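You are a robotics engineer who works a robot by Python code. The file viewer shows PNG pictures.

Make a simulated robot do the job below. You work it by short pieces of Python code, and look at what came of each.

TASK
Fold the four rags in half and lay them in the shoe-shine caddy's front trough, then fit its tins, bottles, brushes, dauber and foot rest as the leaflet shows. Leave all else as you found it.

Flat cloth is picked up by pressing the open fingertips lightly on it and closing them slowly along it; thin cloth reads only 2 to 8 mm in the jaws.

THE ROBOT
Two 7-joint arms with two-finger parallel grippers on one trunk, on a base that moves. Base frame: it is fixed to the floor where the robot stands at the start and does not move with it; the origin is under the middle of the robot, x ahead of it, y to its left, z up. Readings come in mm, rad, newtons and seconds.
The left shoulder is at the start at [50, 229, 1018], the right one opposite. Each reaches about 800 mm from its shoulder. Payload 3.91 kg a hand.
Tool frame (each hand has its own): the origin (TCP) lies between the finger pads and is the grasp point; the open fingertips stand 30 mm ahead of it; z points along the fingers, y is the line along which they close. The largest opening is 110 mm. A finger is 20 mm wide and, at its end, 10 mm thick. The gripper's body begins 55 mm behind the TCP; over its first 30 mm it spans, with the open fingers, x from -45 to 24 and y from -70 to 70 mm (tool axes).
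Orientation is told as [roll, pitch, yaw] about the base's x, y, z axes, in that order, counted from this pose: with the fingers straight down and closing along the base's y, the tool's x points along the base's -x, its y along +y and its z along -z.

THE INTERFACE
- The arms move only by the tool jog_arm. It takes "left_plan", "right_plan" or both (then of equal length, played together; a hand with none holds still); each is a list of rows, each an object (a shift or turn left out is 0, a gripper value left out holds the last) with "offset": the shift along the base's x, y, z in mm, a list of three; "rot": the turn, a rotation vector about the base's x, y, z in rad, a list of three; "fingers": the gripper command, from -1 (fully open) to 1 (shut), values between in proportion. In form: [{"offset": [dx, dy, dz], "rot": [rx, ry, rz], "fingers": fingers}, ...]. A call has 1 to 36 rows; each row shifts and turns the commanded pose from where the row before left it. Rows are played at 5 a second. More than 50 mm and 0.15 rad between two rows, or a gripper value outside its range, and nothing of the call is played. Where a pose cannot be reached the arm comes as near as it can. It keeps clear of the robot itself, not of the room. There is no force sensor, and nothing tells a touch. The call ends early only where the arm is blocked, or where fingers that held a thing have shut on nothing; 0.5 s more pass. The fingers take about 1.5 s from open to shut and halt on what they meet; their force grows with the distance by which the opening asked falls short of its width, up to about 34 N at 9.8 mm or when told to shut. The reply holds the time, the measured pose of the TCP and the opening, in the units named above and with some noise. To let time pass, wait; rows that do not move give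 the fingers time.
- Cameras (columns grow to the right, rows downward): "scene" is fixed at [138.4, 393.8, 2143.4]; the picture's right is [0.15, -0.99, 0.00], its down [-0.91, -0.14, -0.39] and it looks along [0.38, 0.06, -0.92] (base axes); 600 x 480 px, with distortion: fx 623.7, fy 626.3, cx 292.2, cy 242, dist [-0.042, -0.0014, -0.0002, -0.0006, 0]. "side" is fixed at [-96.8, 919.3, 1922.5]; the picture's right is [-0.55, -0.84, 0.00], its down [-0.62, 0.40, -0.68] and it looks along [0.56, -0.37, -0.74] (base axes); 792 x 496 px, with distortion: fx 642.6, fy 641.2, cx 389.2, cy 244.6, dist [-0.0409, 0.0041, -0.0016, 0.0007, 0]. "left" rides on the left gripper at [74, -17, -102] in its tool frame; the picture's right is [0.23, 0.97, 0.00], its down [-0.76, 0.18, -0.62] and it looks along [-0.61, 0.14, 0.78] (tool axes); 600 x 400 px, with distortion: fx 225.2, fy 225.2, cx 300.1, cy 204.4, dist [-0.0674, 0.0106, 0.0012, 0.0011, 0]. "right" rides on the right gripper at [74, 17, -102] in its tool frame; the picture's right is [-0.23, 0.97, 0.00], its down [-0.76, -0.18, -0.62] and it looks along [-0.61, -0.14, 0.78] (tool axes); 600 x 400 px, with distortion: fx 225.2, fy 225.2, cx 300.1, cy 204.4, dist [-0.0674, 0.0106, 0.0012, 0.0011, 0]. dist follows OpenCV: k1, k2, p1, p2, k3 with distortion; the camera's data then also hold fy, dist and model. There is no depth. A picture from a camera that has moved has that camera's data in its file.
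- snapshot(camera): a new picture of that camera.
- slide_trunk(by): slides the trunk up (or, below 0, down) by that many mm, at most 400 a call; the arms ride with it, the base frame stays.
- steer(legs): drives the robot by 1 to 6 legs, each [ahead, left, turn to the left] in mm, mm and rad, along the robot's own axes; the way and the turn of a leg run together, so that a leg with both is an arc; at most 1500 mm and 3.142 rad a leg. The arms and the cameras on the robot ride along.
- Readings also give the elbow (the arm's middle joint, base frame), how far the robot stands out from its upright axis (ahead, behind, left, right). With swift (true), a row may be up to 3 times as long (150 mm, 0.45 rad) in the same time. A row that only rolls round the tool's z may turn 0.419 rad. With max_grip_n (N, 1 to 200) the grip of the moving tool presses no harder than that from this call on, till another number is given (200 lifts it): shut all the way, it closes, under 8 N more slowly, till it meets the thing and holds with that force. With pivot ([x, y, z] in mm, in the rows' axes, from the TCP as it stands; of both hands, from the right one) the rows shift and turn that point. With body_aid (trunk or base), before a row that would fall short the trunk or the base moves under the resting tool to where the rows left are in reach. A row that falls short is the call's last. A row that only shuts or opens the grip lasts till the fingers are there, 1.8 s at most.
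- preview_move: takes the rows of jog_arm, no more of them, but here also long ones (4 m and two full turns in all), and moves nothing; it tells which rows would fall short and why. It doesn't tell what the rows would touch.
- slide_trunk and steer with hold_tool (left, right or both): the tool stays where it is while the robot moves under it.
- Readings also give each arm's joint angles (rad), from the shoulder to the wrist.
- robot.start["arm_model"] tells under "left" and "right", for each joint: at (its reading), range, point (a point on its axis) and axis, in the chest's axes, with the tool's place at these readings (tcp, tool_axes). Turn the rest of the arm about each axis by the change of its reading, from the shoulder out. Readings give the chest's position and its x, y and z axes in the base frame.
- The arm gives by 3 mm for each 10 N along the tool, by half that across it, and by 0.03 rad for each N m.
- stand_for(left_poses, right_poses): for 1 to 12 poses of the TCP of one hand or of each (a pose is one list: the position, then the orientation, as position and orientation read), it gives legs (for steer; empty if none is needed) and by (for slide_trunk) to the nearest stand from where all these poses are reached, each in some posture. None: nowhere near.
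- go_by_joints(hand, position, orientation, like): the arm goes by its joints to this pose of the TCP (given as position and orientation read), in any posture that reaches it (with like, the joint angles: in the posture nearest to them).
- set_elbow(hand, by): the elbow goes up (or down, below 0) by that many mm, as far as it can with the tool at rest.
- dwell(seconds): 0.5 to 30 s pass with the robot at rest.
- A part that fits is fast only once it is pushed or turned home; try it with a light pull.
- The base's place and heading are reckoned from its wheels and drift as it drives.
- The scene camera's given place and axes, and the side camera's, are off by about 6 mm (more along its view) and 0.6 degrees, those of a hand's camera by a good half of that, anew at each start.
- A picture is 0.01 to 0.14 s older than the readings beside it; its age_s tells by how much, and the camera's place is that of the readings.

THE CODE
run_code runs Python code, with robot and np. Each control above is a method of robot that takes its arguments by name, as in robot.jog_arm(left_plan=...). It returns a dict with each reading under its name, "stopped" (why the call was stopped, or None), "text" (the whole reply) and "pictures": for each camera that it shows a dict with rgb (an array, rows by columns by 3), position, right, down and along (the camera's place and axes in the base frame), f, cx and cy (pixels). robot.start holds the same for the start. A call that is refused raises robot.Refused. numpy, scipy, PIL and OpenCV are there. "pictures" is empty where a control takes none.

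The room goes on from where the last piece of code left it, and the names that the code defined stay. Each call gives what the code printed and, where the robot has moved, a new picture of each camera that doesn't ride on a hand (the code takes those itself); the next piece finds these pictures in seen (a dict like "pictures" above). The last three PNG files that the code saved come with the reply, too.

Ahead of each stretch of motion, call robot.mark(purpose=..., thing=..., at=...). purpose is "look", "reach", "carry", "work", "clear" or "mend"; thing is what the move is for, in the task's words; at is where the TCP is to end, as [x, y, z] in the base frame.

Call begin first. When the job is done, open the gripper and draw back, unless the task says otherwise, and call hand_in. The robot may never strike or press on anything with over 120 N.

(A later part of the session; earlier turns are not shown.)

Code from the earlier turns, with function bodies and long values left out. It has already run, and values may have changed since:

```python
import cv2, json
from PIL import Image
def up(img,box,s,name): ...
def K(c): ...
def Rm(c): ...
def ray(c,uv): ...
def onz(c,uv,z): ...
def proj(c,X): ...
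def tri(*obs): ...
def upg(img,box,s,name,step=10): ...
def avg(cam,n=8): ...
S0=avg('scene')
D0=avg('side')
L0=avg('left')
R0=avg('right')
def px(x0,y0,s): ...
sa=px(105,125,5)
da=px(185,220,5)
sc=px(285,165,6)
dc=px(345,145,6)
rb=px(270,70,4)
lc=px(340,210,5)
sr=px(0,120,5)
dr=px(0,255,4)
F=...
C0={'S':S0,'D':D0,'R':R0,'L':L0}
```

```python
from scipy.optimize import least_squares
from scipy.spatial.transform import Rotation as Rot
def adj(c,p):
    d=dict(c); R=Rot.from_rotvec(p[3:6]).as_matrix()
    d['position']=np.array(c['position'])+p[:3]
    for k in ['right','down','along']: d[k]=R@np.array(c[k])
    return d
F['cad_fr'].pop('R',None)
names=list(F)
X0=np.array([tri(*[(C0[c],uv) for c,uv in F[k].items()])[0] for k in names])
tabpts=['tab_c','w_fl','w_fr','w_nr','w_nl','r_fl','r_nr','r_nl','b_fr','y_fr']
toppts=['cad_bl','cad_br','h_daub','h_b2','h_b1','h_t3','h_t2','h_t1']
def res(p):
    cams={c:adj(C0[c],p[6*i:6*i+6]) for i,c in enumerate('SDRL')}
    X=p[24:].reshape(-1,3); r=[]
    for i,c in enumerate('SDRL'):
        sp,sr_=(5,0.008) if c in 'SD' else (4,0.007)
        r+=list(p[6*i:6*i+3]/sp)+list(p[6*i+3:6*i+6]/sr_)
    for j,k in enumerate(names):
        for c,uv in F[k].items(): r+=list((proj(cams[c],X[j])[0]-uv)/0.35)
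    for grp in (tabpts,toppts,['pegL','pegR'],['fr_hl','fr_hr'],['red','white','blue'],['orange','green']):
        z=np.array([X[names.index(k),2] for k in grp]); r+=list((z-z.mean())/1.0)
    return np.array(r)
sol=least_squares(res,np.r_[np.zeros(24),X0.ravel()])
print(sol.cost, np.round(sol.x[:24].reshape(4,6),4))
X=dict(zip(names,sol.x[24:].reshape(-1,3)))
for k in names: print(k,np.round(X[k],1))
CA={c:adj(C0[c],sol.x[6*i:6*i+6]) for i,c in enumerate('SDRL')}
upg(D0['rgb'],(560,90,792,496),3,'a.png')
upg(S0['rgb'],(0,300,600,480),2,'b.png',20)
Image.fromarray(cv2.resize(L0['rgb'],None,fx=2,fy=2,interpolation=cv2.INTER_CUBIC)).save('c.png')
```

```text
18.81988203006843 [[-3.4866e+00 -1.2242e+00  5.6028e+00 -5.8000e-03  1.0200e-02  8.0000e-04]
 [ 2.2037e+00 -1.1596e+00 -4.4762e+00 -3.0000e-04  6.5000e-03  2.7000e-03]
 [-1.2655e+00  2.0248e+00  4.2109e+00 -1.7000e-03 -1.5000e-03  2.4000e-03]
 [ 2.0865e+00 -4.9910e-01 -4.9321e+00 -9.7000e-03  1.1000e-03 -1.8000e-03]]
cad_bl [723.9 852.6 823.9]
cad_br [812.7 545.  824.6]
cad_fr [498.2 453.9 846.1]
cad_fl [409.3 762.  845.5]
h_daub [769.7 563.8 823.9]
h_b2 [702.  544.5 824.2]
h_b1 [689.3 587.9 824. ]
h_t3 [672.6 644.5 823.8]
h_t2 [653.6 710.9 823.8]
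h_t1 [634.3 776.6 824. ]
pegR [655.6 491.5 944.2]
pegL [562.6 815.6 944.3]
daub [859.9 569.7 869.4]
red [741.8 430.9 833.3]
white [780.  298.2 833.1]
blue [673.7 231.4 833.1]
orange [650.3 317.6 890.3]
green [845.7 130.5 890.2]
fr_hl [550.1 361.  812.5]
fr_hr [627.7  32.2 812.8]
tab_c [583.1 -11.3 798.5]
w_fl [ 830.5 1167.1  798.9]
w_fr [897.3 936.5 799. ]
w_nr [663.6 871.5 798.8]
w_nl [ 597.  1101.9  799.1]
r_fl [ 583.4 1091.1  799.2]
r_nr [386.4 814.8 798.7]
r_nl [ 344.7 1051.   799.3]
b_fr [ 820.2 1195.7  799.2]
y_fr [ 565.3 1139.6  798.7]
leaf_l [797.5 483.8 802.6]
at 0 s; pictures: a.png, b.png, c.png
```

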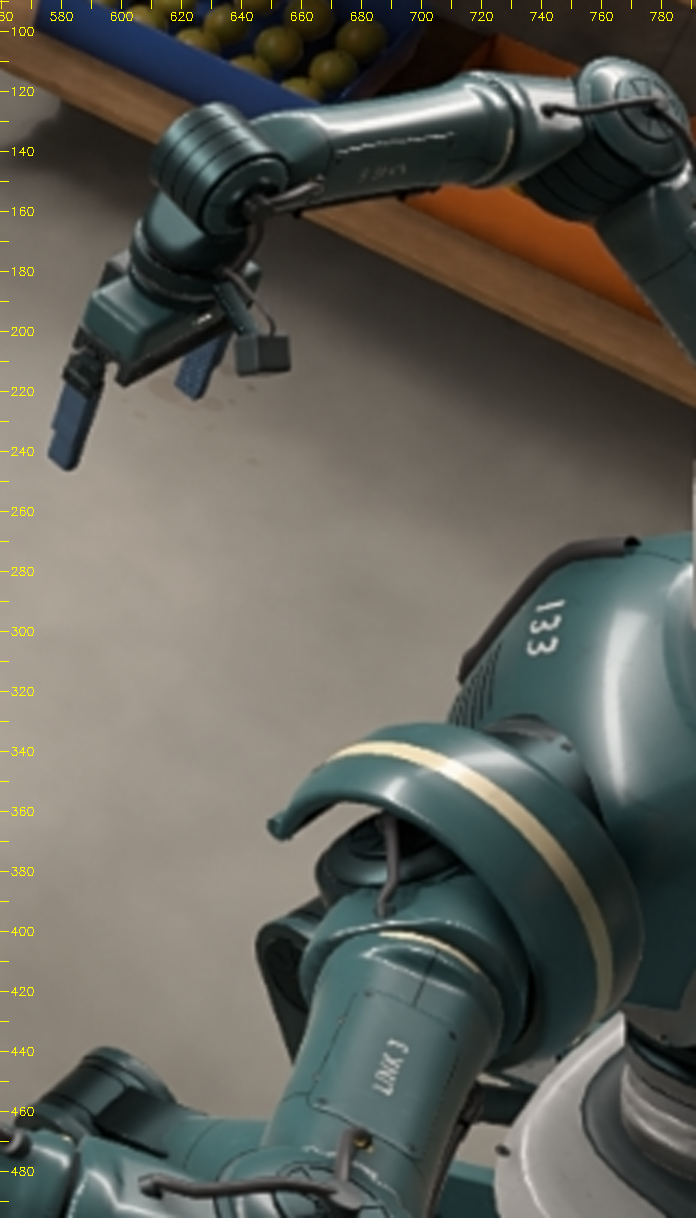

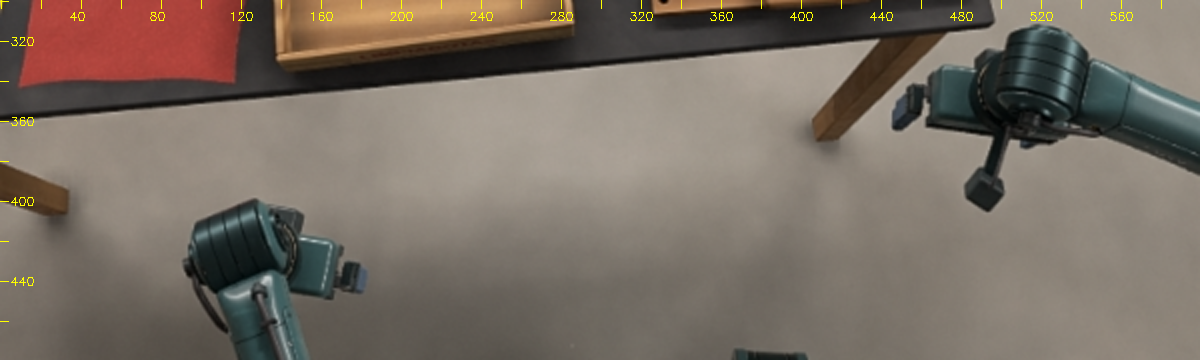

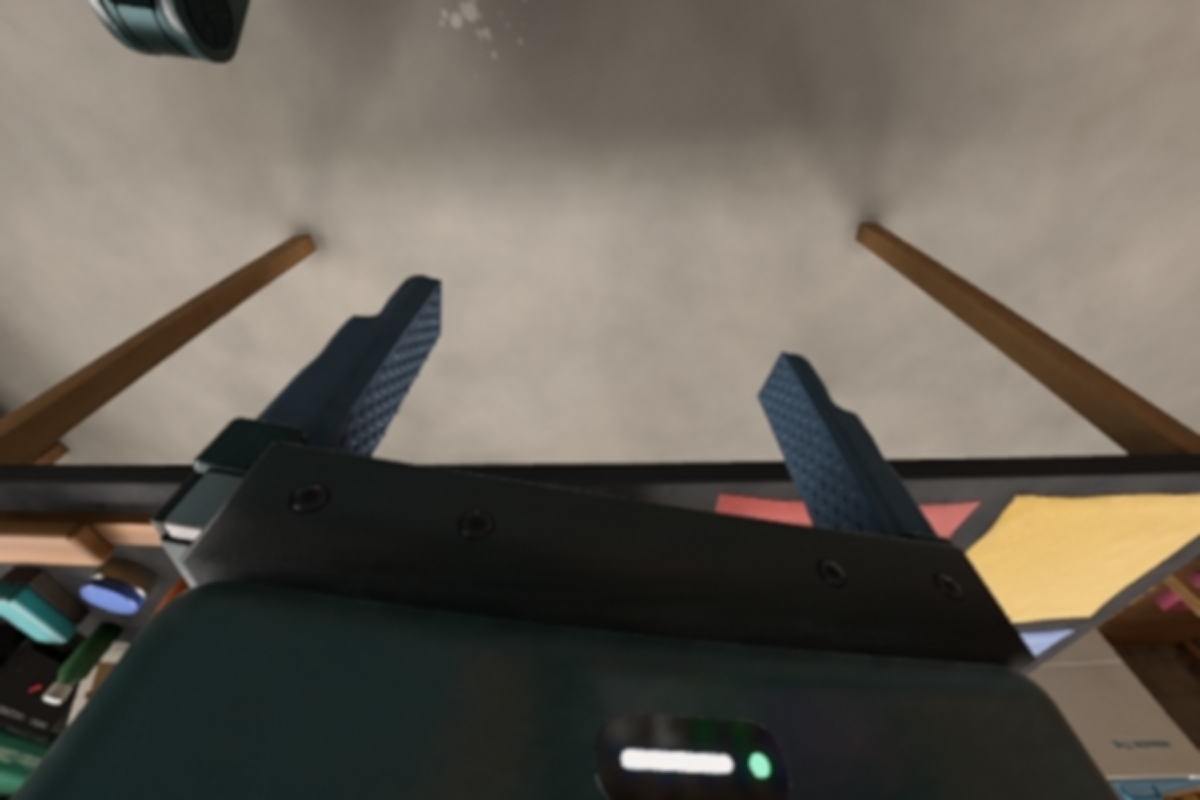

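```python
S,D,Rr,L=[CA[c] for c in 'SDRL']
TZ=799
e=[onz(S,sr(0,1190),TZ),onz(S,sr(990,1112),TZ),X['tab_c']]
print(np.round(e))
TH=np.arctan2(e[2][0]-e[0][0],e[0][1]-e[2][1]);print(TH)
def uv_(p,th=None):
    th=TH if th is None else th
    return np.array([p[0]*np.cos(th)+p[1]*np.sin(th),-p[0]*np.sin(th)+p[1]*np.cos(th)]+list(p[2:]))
def xy_(p,th=None):
    th=TH if th is None else th
    return np.array([p[0]*np.cos(th)-p[1]*np.sin(th),p[0]*np.sin(th)+p[1]*np.cos(th)]+list(p[2:]))
for k in names: print(k,np.round(uv_(X[k]),1))
print('legL',uv_(onz(S,(33,401),0)),uv_(onz(L,(433,113),0)),'legR',uv_(onz(S,(411,368),0)),uv_(onz(L,(154,119),0)))
for nm,q in dict(y_nr=lc(838,187),y_fl=lc(1028,492),b_nl=lc(990,525),y_near=lc(1295,182)).items(): print(nm,uv_(onz(L,q,TZ)))
print('b_nr',uv_(onz(D,dr(280,908),TZ)))
print('robot bit',[ (z,np.round(onz(S,(385,476),z))) for z in (100,200,300)], [(z,np.round(onz(L,(100,25),z))) for z in (100,200,300)])
def poses(u,v,hs=85,z=829):
    return dict(left_poses=[list(xy_([u,v+hs,z]))+[0,0,TH-np.pi/2]],right_poses=[list(xy_([u,v-hs,z]))+[0,0,TH+np.pi/2]])
for u,v in [(715,810),(985,810),(715,1080),(985,1080)]:
    r=robot.stand_for(**poses(u,v)); print(u,v,r['text'])
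```

```text
[[ 311. 1062.  799.]
 [ 412.  639.  799.]
 [ 583.  -11.  798.]]
0.24861982130593632
cad_bl [911.4 648.3 823.9]
cad_br [921.8 328.2 824.6]
cad_fr [594.6 317.4 846.1]
cad_fl [584.2 637.9 845.5]
h_daub [884.8 357.  823.9]
h_b2 [814.4 355.  824.2]
h_b1 [812.8 400.2 824. ]
h_t3 [810.5 459.2 823.8]
h_t2 [808.4 528.2 823.8]
h_t1 [805.9 596.7 824. ]
pegR [756.4 315.  944.2]
pegL [746.  652.  944.3]
daub [973.6 340.6 869.4]
red [825.  235.2 833.3]
white [829.4  97.1 833.1]
blue [709.9  58.5 833.1]
orange [708.5 147.8 890.3]
green [851.8 -81.6 890.2]
fr_hl [622.1 214.5 812.5]
fr_hr [ 616.3 -123.2  812.8]
tab_c [ 562.4 -154.5  798.5]
w_fl [1092.2  926.8  798.9]
w_fr [1100.1  686.9  799. ]
w_nr [857.6 681.4 798.8]
w_nl [849.8 921.1 799.1]
r_fl [834.  914.  799.2]
r_nr [575.  694.7 798.7]
r_nl [592.7 933.8 799.3]
b_fr [1089.2  957.1  799.2]
y_fr [828.3 965.4 798.7]
leaf_l [892.  272.7 802.6]
legL [ 600.39067617 1185.40775038    0.        ] [ 594.12562581 1204.77320866    0.        ] legR [ 588.0227885 -109.5988806    0.       ] [590.88138222 -99.7246935    0.        ]
y_nr [585.87795425 963.01796721 799.        ]
y_fl [ 830.93333097 1212.56286669  799.        ]
b_nl [ 867.13125807 1216.89266056  799.        ]
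y_near [ 590.49280458 1147.88632803  799.        ]
b_nr [848.25195682 972.42565042 799.        ]
robot bit [(100, array([230., 107., 100.])), (200, array([225., 121., 200.])), (300, array([220., 135., 300.]))] [(100, array([242., -41., 100.])), (200, array([230.,  32., 200.])), (300, array([218., 105., 300.]))]
715 810 legs: [[150.0, 750.0, 0.0]]
by: 0.0
985 810 legs: [[1125.0, 1050.0, 0.0]]
by: 0.0
715 1080 legs: [[150.0, 975.0, 0.0]]
by: 0.0
985 1080 legs: [[1050.0, 1200.0, 0.0]]
by: 0.0
at 0 s; pictures: scene, side
```

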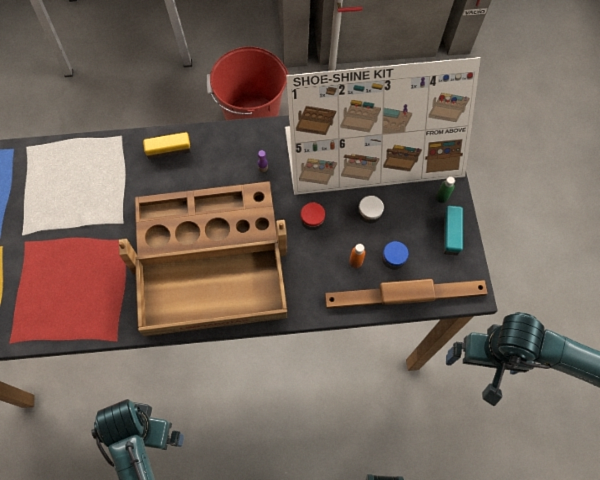

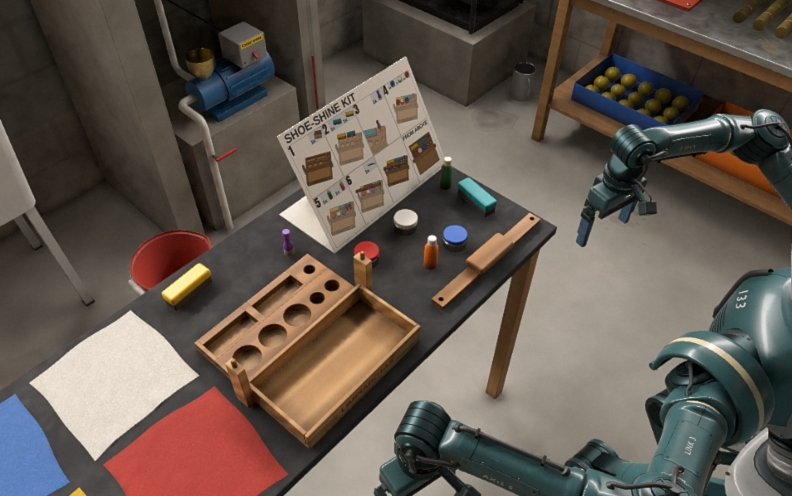

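```python
def ony(c,uv,y):
    o,d=ray(c,uv); return o+d*(y-o[1])/d[1]
def axisdist(c,uv):
    o,d=ray(c,uv); t=-(o[:2]@d[:2])/(d[:2]@d[:2]); p=o+t*d; return np.round(p),round(np.linalg.norm(p[:2]))
pa=px(560,90,3)
for nm,q in dict(chest=pa(459,675),chest2=pa(570,550),waist=pa(622,1095),waist2=pa(625,1030),ring=pa(582,1125),ped=pa(496,1160),wheel=pa(258,945)).items():
    print(nm,np.round(ony(D,q,0)),axisdist(D,q))
AM=robot.start['arm_model']
def fk(hand,q,pts=False):
    m=AM[hand]; T=np.eye(4); P_=[]
    for i in range(7):
        a=np.array(m['axis'][i]);a/=np.linalg.norm(a);p=np.array(m['point'][i])
        P_.append(T[:3,:3]@p+T[:3,3])
        R=Rot.from_rotvec(a*(q[i]-m['at'][i])).as_matrix()
        Ti=np.eye(4);Ti[:3,:3]=R;Ti[:3,3]=p-R@p; T=T@Ti
    pos=T[:3,:3]@np.array(m['tcp'])+T[:3,3]; R=T[:3,:3]@np.array(m['tool_axes']).T
    return (pos,R,np.array(P_)) if pts else (pos,R)
R0T=np.diag([-1.,1,-1])
def RT(rpy): return Rot.from_euler('xyz',rpy).as_matrix()@R0T
def rpy_of(R): return Rot.from_matrix(R@R0T.T).as_euler('xyz')
def ik(hand,pos,R,q0,w=0.02):
    rg=np.array(AM[hand]['range'])
    def f(q):
        p,Rq=fk(hand,q); return np.r_[p-pos,300*Rot.from_matrix(Rq@R.T).as_rotvec(),w*(q-q0)*10]
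    s=least_squares(f,np.clip(q0,rg[:,0]+0.06,rg[:,1]-0.06),bounds=(rg[:,0]+0.05,rg[:,1]-0.05))
    return s.x,np.linalg.norm(s.fun[:6])
for h in ('left','right'):
    p,R,P_=fk(h,AM[h]['at'],True); print(h,np.linalg.norm(P_[3]-P_[1]),np.linalg.norm(P_[5]-P_[3]),np.linalg.norm(p-P_[5]))
    q=np.array(AM[h]['at']);
    for e_ in (0.035,0.2,0.4,0.6):
        q[3]=e_; p,R,P_=fk(h,q,True); print(e_,np.linalg.norm(P_[5]-P_[1]))
```

```text
chest [168.   0. 922.] (array([156.,  45., 971.]), 162)
chest2 [ 154.    0. 1063.] (array([ 143.,   39., 1099.]), 148)
waist [-62.   0. 716.] (array([-62.,  -2., 713.]), 62)
waist2 [-37.   0. 768.] (array([-37.,  -2., 765.]), 37)
ring [-58.   0. 661.] (array([-58.,  -2., 658.]), 58)
ped [-36.   0. 558.] (array([-36.,  -2., 554.]), 36)
wheel [186.   0. 538.] (array([170.,  52., 615.]), 177)
left 310.61146147558685 300.5957418194742 190.0103681381624
0.035 610.4991578339024
0.2 610.8466430725588
0.4 605.7004544986166
0.6 594.5039967725274
right 310.66555972621103 300.72035182208737 190.00131578491767
0.035 610.6858520322676
0.2 611.0193518166799
0.4 605.8546242778931
0.6 594.6380631831734
at 0 s; pictures: none, as the robot has not moved
```

```python
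from scipy.spatial.transform import Slerp
ST=dict(robot.start); CMD={}
def sync(r=None):
    r=r or ST
    for h in ('left','right'):
        CMD[h]=[np.array(r[h+'_position'],float),RT(r[h+'_orientation']),CMD[h][2] if h in CMD else 110.]
sync()
def show(r):
    print('t',r['time'],'stopped',r['stopped'],'base',r['robot x, y, heading'],'chest',r['chest position'])
    for h in ('left','right'):
        print(h,r[h+'_position'],r[h+'_orientation'],'gap',r[h+'_finger_gap'],'err',np.round(np.array(r[h+'_position'])-CMD[h][0],1),'q',np.round(r[h+'_joint angles'],2),'elb',np.round(r[h+'_elbow']))
def mkplan(keys,v=40,w=0.13,smooth=2,start=None):
    # keys: list of {'left':(pos,R,gap),'right':(...),'n':rows,'v':..}; None holds
    start=start or CMD
    hs=[h for h in ('left','right') if any(h in k for k in keys)]
    cur={h:list(start[h]) for h in hs}; seq={h:[list(start[h])] for h in hs}
    for k in keys:
        tg={h:[(cur[h][i] if (h not in k or k[h][i] is None) else k[h][i]) for i in range(3)] for h in hs}
        n=k.get('n') or max(1,int(np.ceil(max(max(np.linalg.norm(np.array(tg[h][0])-cur[h][0])/k.get('v',v),Rot.from_matrix(tg[h][1]@cur[h][1].T).magnitude()/w) for h in hs))))
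        for h in hs:
            rv=Rot.from_matrix(tg[h][1]@cur[h][1].T).as_rotvec()
            for i in range(1,n+1):
                t=i/n; seq[h].append([cur[h][0]+(np.array(tg[h][0],float)-cur[h][0])*t,Rot.from_rotvec(rv*t).as_matrix()@cur[h][1],cur[h][2]+(tg[h][2]-cur[h][2])*t])
            cur[h]=[np.array(tg[h][0],float),tg[h][1],tg[h][2]]
    out={}
    for h in hs:
        s=seq[h]
        for _ in range(smooth):
            s=[s[0]]+[[ (a[0]+b[0])/2, Rot.from_rotvec(Rot.from_matrix(b[1]@a[1].T).as_rotvec()/2).as_matrix()@a[1], b[2]] for a,b in zip(s[:-1],s[1:])]+[s[-1]]
        out[h+'_plan']=[dict(offset=[float(x) for x in b[0]-a[0]],rot=[float(x) for x in Rot.from_matrix(b[1]@a[1].T).as_rotvec()],fingers=float(np.clip(1-b[2]/55,-1,1))) for a,b in zip(s[:-1],s[1:])]
    return out,cur
LOG=[]
def go(keys,v=40,w=0.13,smooth=2,quiet=False,**kw):
    global ST
    pl,cur=mkplan(keys,v,w,smooth)
    n=len(next(iter(pl.values())))
    for i in range(0,n,36):
        r=robot.jog_arm(**{k:p[i:i+36] for k,p in pl.items()},**kw); ST=r
        if r['stopped']: break
    for h in cur: CMD[h]=cur[h]
    if r['stopped']: print(r['text'])
    if not quiet: show(r)
    LOG.append(r)
    return r
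def pv(keys,v=40,w=0.13,smooth=2):
    pl,cur=mkplan(keys,v,w,smooth); n=len(next(iter(pl.values())))
    if n>36: pl,cur=mkplan([dict(k,n=2) for k in keys],smooth=0)
    r=robot.preview_move(**pl); print(n,'rows:',r['text']); return r
def two(x,y,z,yaw=-np.pi/2,gap=None,hs=85,roll=0):
    R=RT([0,0,yaw]); return dict(left=([x,y+hs,z],R,gap),right=([x,y-hs,z],R,gap))
for dz in (0,80,140):
    print('trunk',dz)
    pv([two(408,168,1030-dz),two(408,168,829-dz),two(408,168,1040-dz),two(435,-162,1040-dz),two(325,-162,845-dz)])
    pv([two(408,168,1030-dz),two(590,0,900-dz),two(590,0,829-dz),two(570,0,1000-dz)])
for nm,q in dict(dl=sa(175,668),dr=sa(852,587),fl=sa(190,1010),fr=sa(888,917),dl2=sa(186,674),dr2=sa(846,593)).items(): print(nm,np.round(uv_(onz(S,q,846)),1))
```

```text
trunk 0
42 rows: left hand would fall short: row 7, 8, 9, 10 (row 7: joint 2 at its end (1 is at the shoulder); short by 37.0 mm and 0.0 rad; another posture of the arm reaches the last pose; with body_aid the robot looks for a place from which the rows are in reach)
29 rows: left hand would fall short: row 18, 19, 20, 21, 22, 27, 28 (row 18: joint 1, 2 at its end (1 is at the shoulder); short by 11.0 mm and 0.0 rad; another posture of the arm reaches the last pose; with body_aid the robot looks for a place from which the rows are in reach)
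trunk 80
42 rows: every row is in reach
29 rows: every row is in reach
trunk 140
42 rows: every row is in reach
29 rows: every row is in reach
dl [746.5 633.1 846. ]
dr [756.  328.7 846. ]
fl [589.5 628.  846. ]
fr [601.7 326.7 846. ]
dl2 [743.2 628.3 846. ]
dr2 [753.4 331.7 846. ]
at 0 s; pictures: scene, side
```

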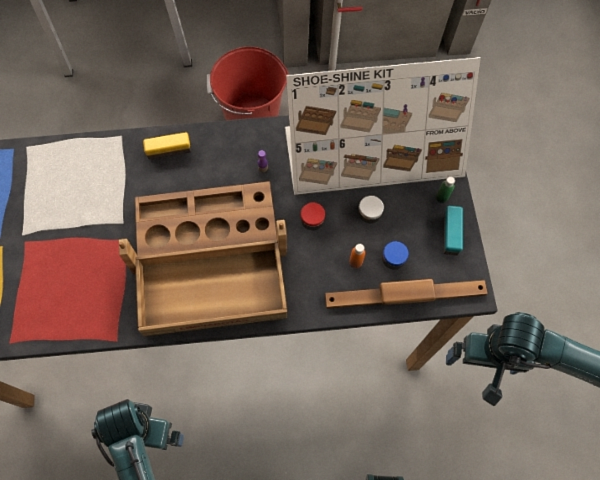

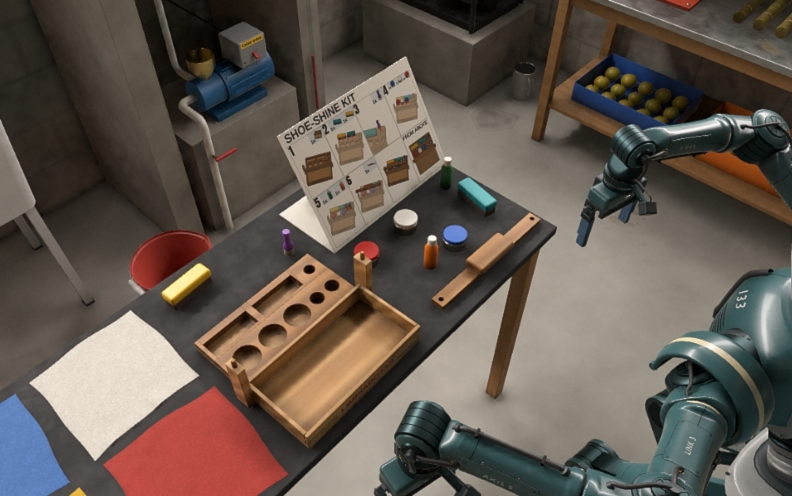

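```python
print('r_fr',uv_(onz(D,dr(858,523),TZ)))
robot.mark(purpose='reach',thing='red rag',at=[float(x) for x in xy_([708,895,829])])
r=robot.slide_trunk(by=120); ST=r; sync(r); show(r)
k=[two(408,175,1020,gap=56,hs=83)]
pv(k)
r=go(k,v=45,w=0.14)
def hp(n=4):
    return avg('left',n),avg('right',n)
L1,R1=hp(); S1=avg('scene');D1=avg('side'); ST1=ST
Image.fromarray(cv2.resize(np.vstack([L1['rgb'],R1['rgb']]),None,fx=1.5,fy=1.5,interpolation=cv2.INTER_CUBIC)).save('a.png')
```

```text
r_fr [816.98815053 675.20717602 799.        ]
t 2.0 stopped None base [0.4, -1.7, -0.002] chest [0.1, 0.1, 1137.3]
left [197.3, 671.9, 1072.4] [0.007, -0.007, 0.0] gap 110.0 err [0. 0. 0.] q [ 0.79  2.14 -0.92  1.46  1.96 -1.56 -0.55] elb [ -51.  499. 1254.]
right [411.3, 67.1, 1124.4] [0.0, -0.003, 0.005] gap 110.0 err [0. 0. 0.] q [ 2.01  0.03 -1.56  1.36 -1.14  1.69 -1.79] elb [ 330. -219. 1271.]
15 rows: every row is in reach
t 5.3 stopped None base [0.4, -1.7, -0.002] chest [0.0, -0.1, 1137.1]
left [408.9, 257.4, 1020.1] [-0.004, 0.0, -1.569] gap 56.6 err [ 0.9 -0.6  0.1] q [ 1.34  0.98 -1.04  1.98  1.59 -1.93 -0.6 ] elb [ 234.  477. 1104.]
right [407.7, 92.1, 1020.9] [0.0, -0.004, -1.571] gap 56.2 err [-0.3  0.1  0.9] q [ 2.01 -0.05 -1.84  1.43 -1.08  1.37 -0.2 ] elb [ 332. -193. 1263.]
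at 5 s; pictures: scene, side, a.png
```

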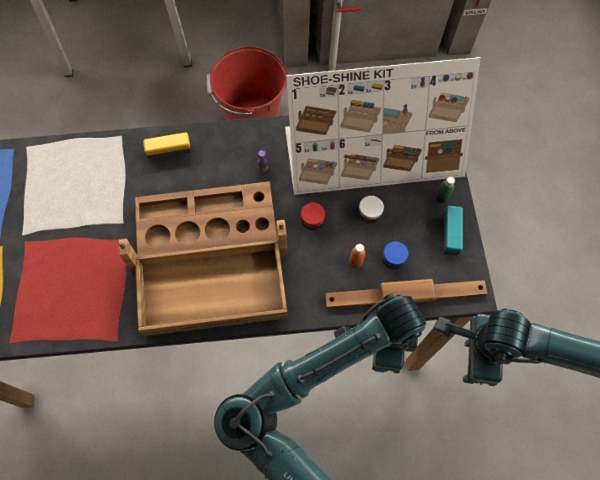

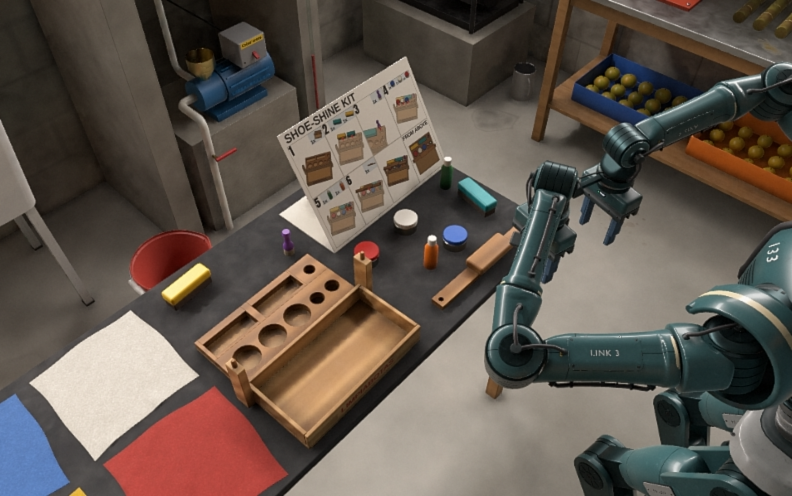

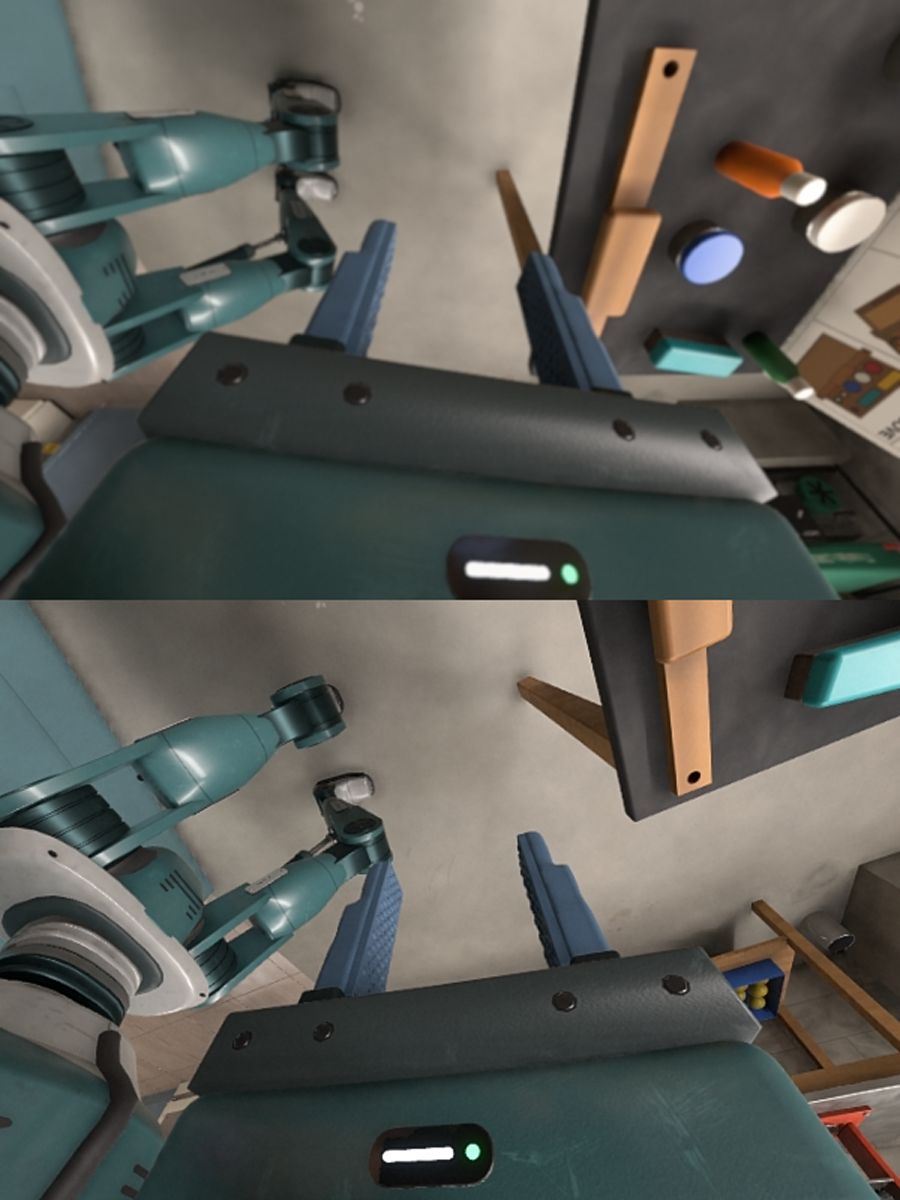

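```python
h=px(0,0,1.5)
for nm,(a,b) in dict(boltR=((105,378),(204,395)),boltL=((7,224),(52,253)),groin=((118,268),(168,313)),kneeR=((322,262),(374,245)),kneeL=((315,145),(315,112)),footR=((336,187),(372,187)),chest=((30,447),(108,436)),chest2=((57,510),(128,500))).items():
    print(nm,tri((L1,h(*a)),(R1,h(*b))))
upg(L1['rgb'],(330,0,600,280),4,'a.png')
upg(R1['rgb'],(320,0,600,200),4,'b.png')
upg(D1['rgb'],(520,120,680,290),6,'c.png')
```

```text
boltR (array([ -13.1, -132.8,  834.7]), [1.8, 1.8])
boltL (array([-14. , 110.8, 836.3]), [2.0, 2.0])
groin (array([-42.7, -25.3, 740.2]), [21.3, 21.3])
kneeR (array([ 167. , -160.3,  408.3]), [8.7, 8.7])
kneeL (array([174.2, 134.6, 462.7]), [3.2, 3.2])
footR (array([  59.5, -169.2,  -98.8]), [11.9, 11.9])
chest (array([ 94.3,  -4.3, 989.9]), [1.2, 1.2])
chest2 (array([ 139.5,  -22.3, 1031.8]), [2.1, 2.1])
at 5 s; pictures: a.png, b.png, c.png
```

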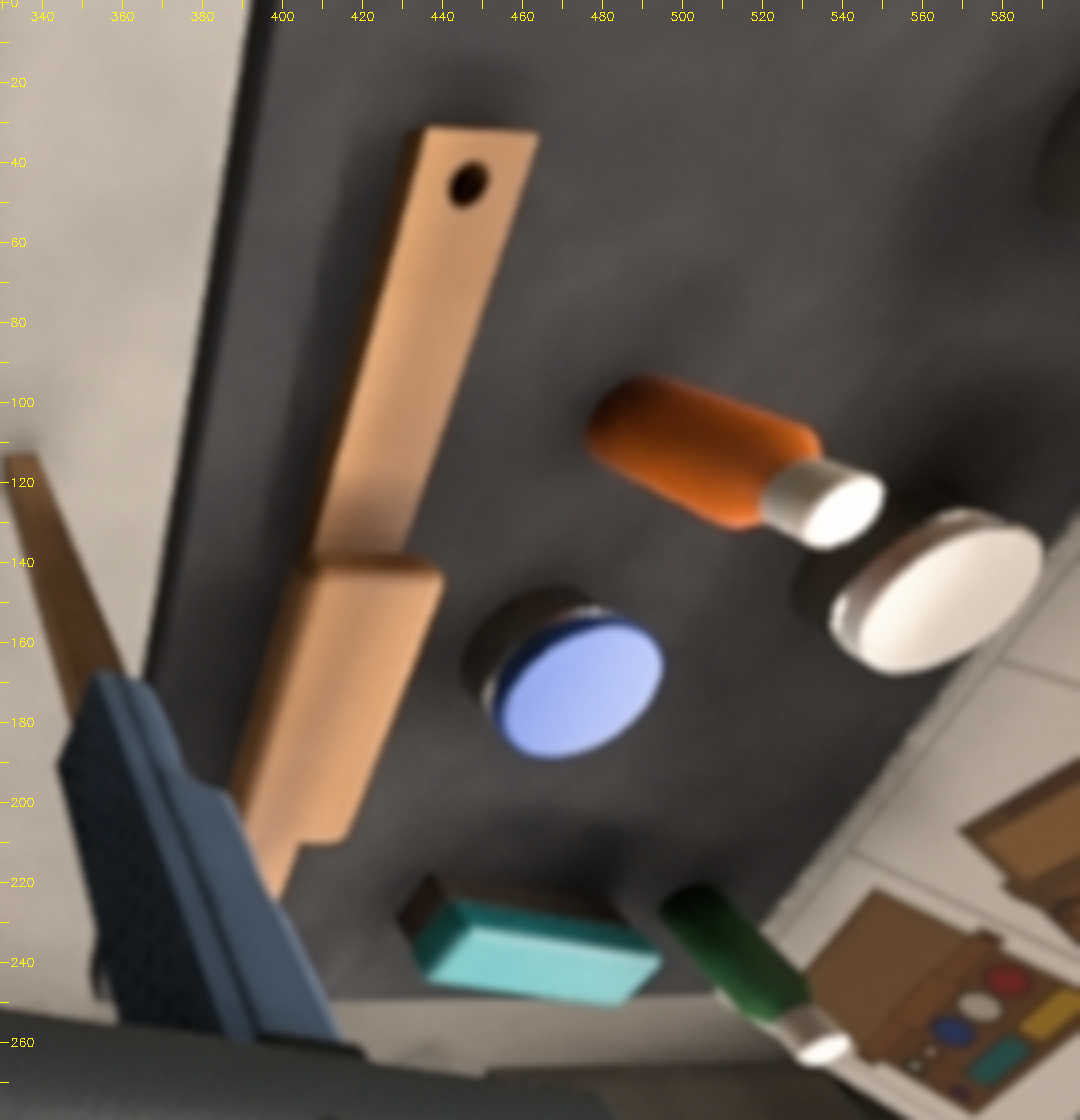

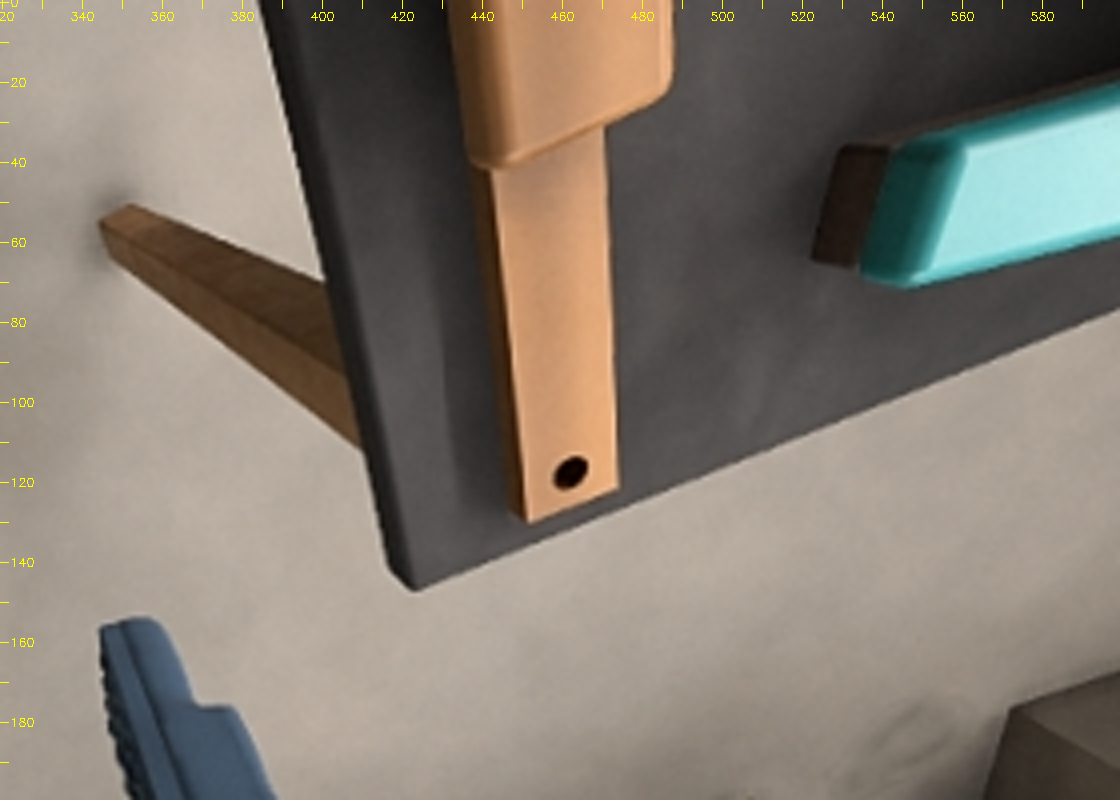

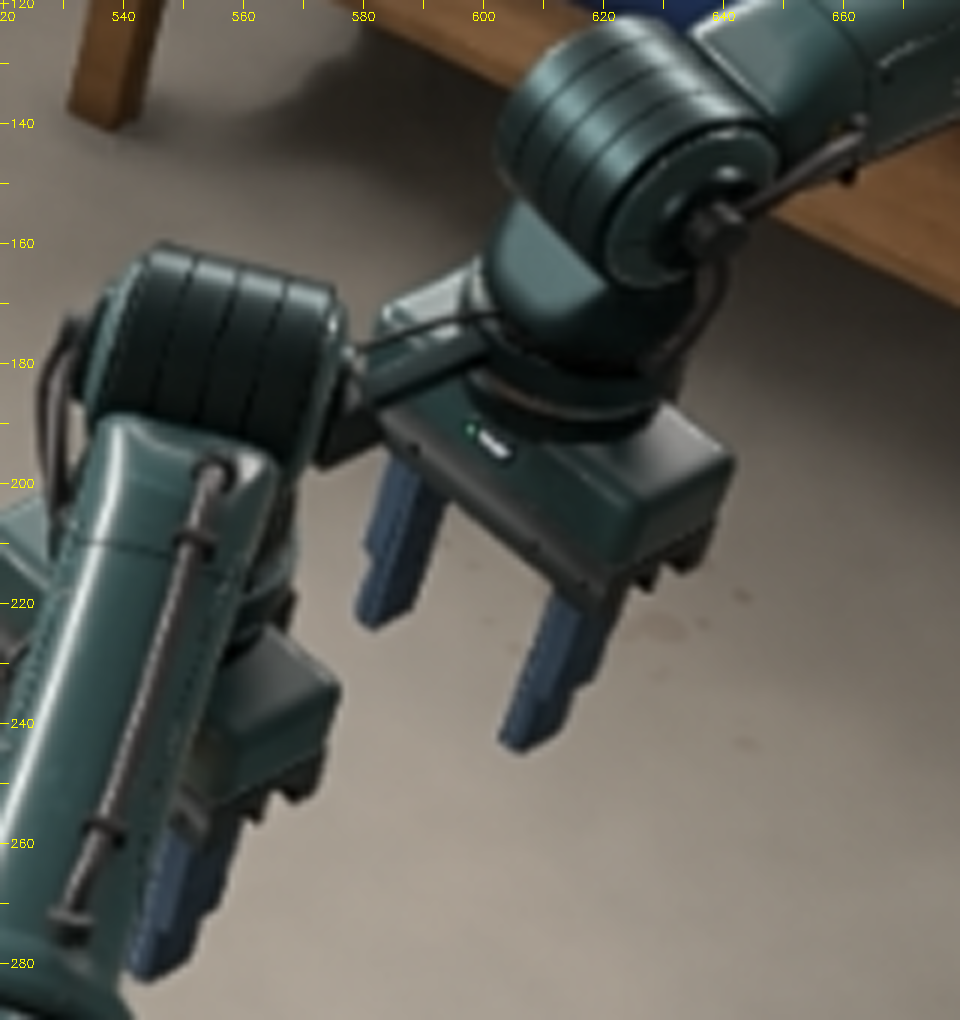

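```python
def tool(st,h): return np.array(st[h+'_position'],float),RT(st[h+'_orientation'])
def overlay(c,pts,box,s,lines=(),col=(255,0,0)):
    x0,y0,x1,y1=box
    im=cv2.resize(c['rgb'][y0:y1,x0:x1],None,fx=s,fy=s,interpolation=cv2.INTER_CUBIC).copy()
    f=lambda P_:((proj(c,P_)-[x0,y0]+0.5)*s)
    if len(pts):
        for q in f(pts):
            if np.abs(q).max()<1e4: cv2.circle(im,(int(round(q[0])),int(round(q[1]))),2,col,-1)
    for ln in lines:
        q=f(ln)
        if np.abs(q).max()<1e4: cv2.polylines(im,[np.round(q*8).astype(np.int32)],False,col,1,cv2.LINE_AA,3)
    return im
def fingerlines(st,h):
    p,R=tool(st,h); g=st[h+'_finger_gap']/2; out=[]
    for s in (-1,1):
        for ln in ([(10,s*g,-20),(10,s*g,30),(-10,s*g,30),(-10,s*g,-20)],[(10,s*g,30),(10,s*(g+10),30),(10,s*(g+10),15)]):
            out.append(np.array(ln)@R.T+p)
    return out
def bright(im,g=0.6): return (255*(im/255.)**g).astype(np.uint8)
ims=[]
for c,h_ in ((L1,'left'),(R1,'right')):
    c=dict(c);c['rgb']=bright(c['rgb'])
    ims.append(overlay(c,[],(210,135,410,245),6,fingerlines(ST1,h_)))
Image.fromarray(np.vstack(ims)).save('a.png')
ims=[]
for c,h_ in ((L0,'left'),(R0,'right')):
    c=dict(c);c['rgb']=bright(c['rgb'])
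    ims.append(overlay(c,[],(170,125,440,245),5,fingerlines(robot.start,h_)))
Image.fromarray(np.vstack(ims)).save('b.png')
Dd=dict(D);Dd['rgb']=D1['rgb']
Image.fromarray(overlay(Dd,[],(530,180,640,290),8,fingerlines(ST1,'left')+fingerlines(ST1,'right'))).save('c.png')
```

```text
at 5 s; pictures: a.png, b.png, c.png
```

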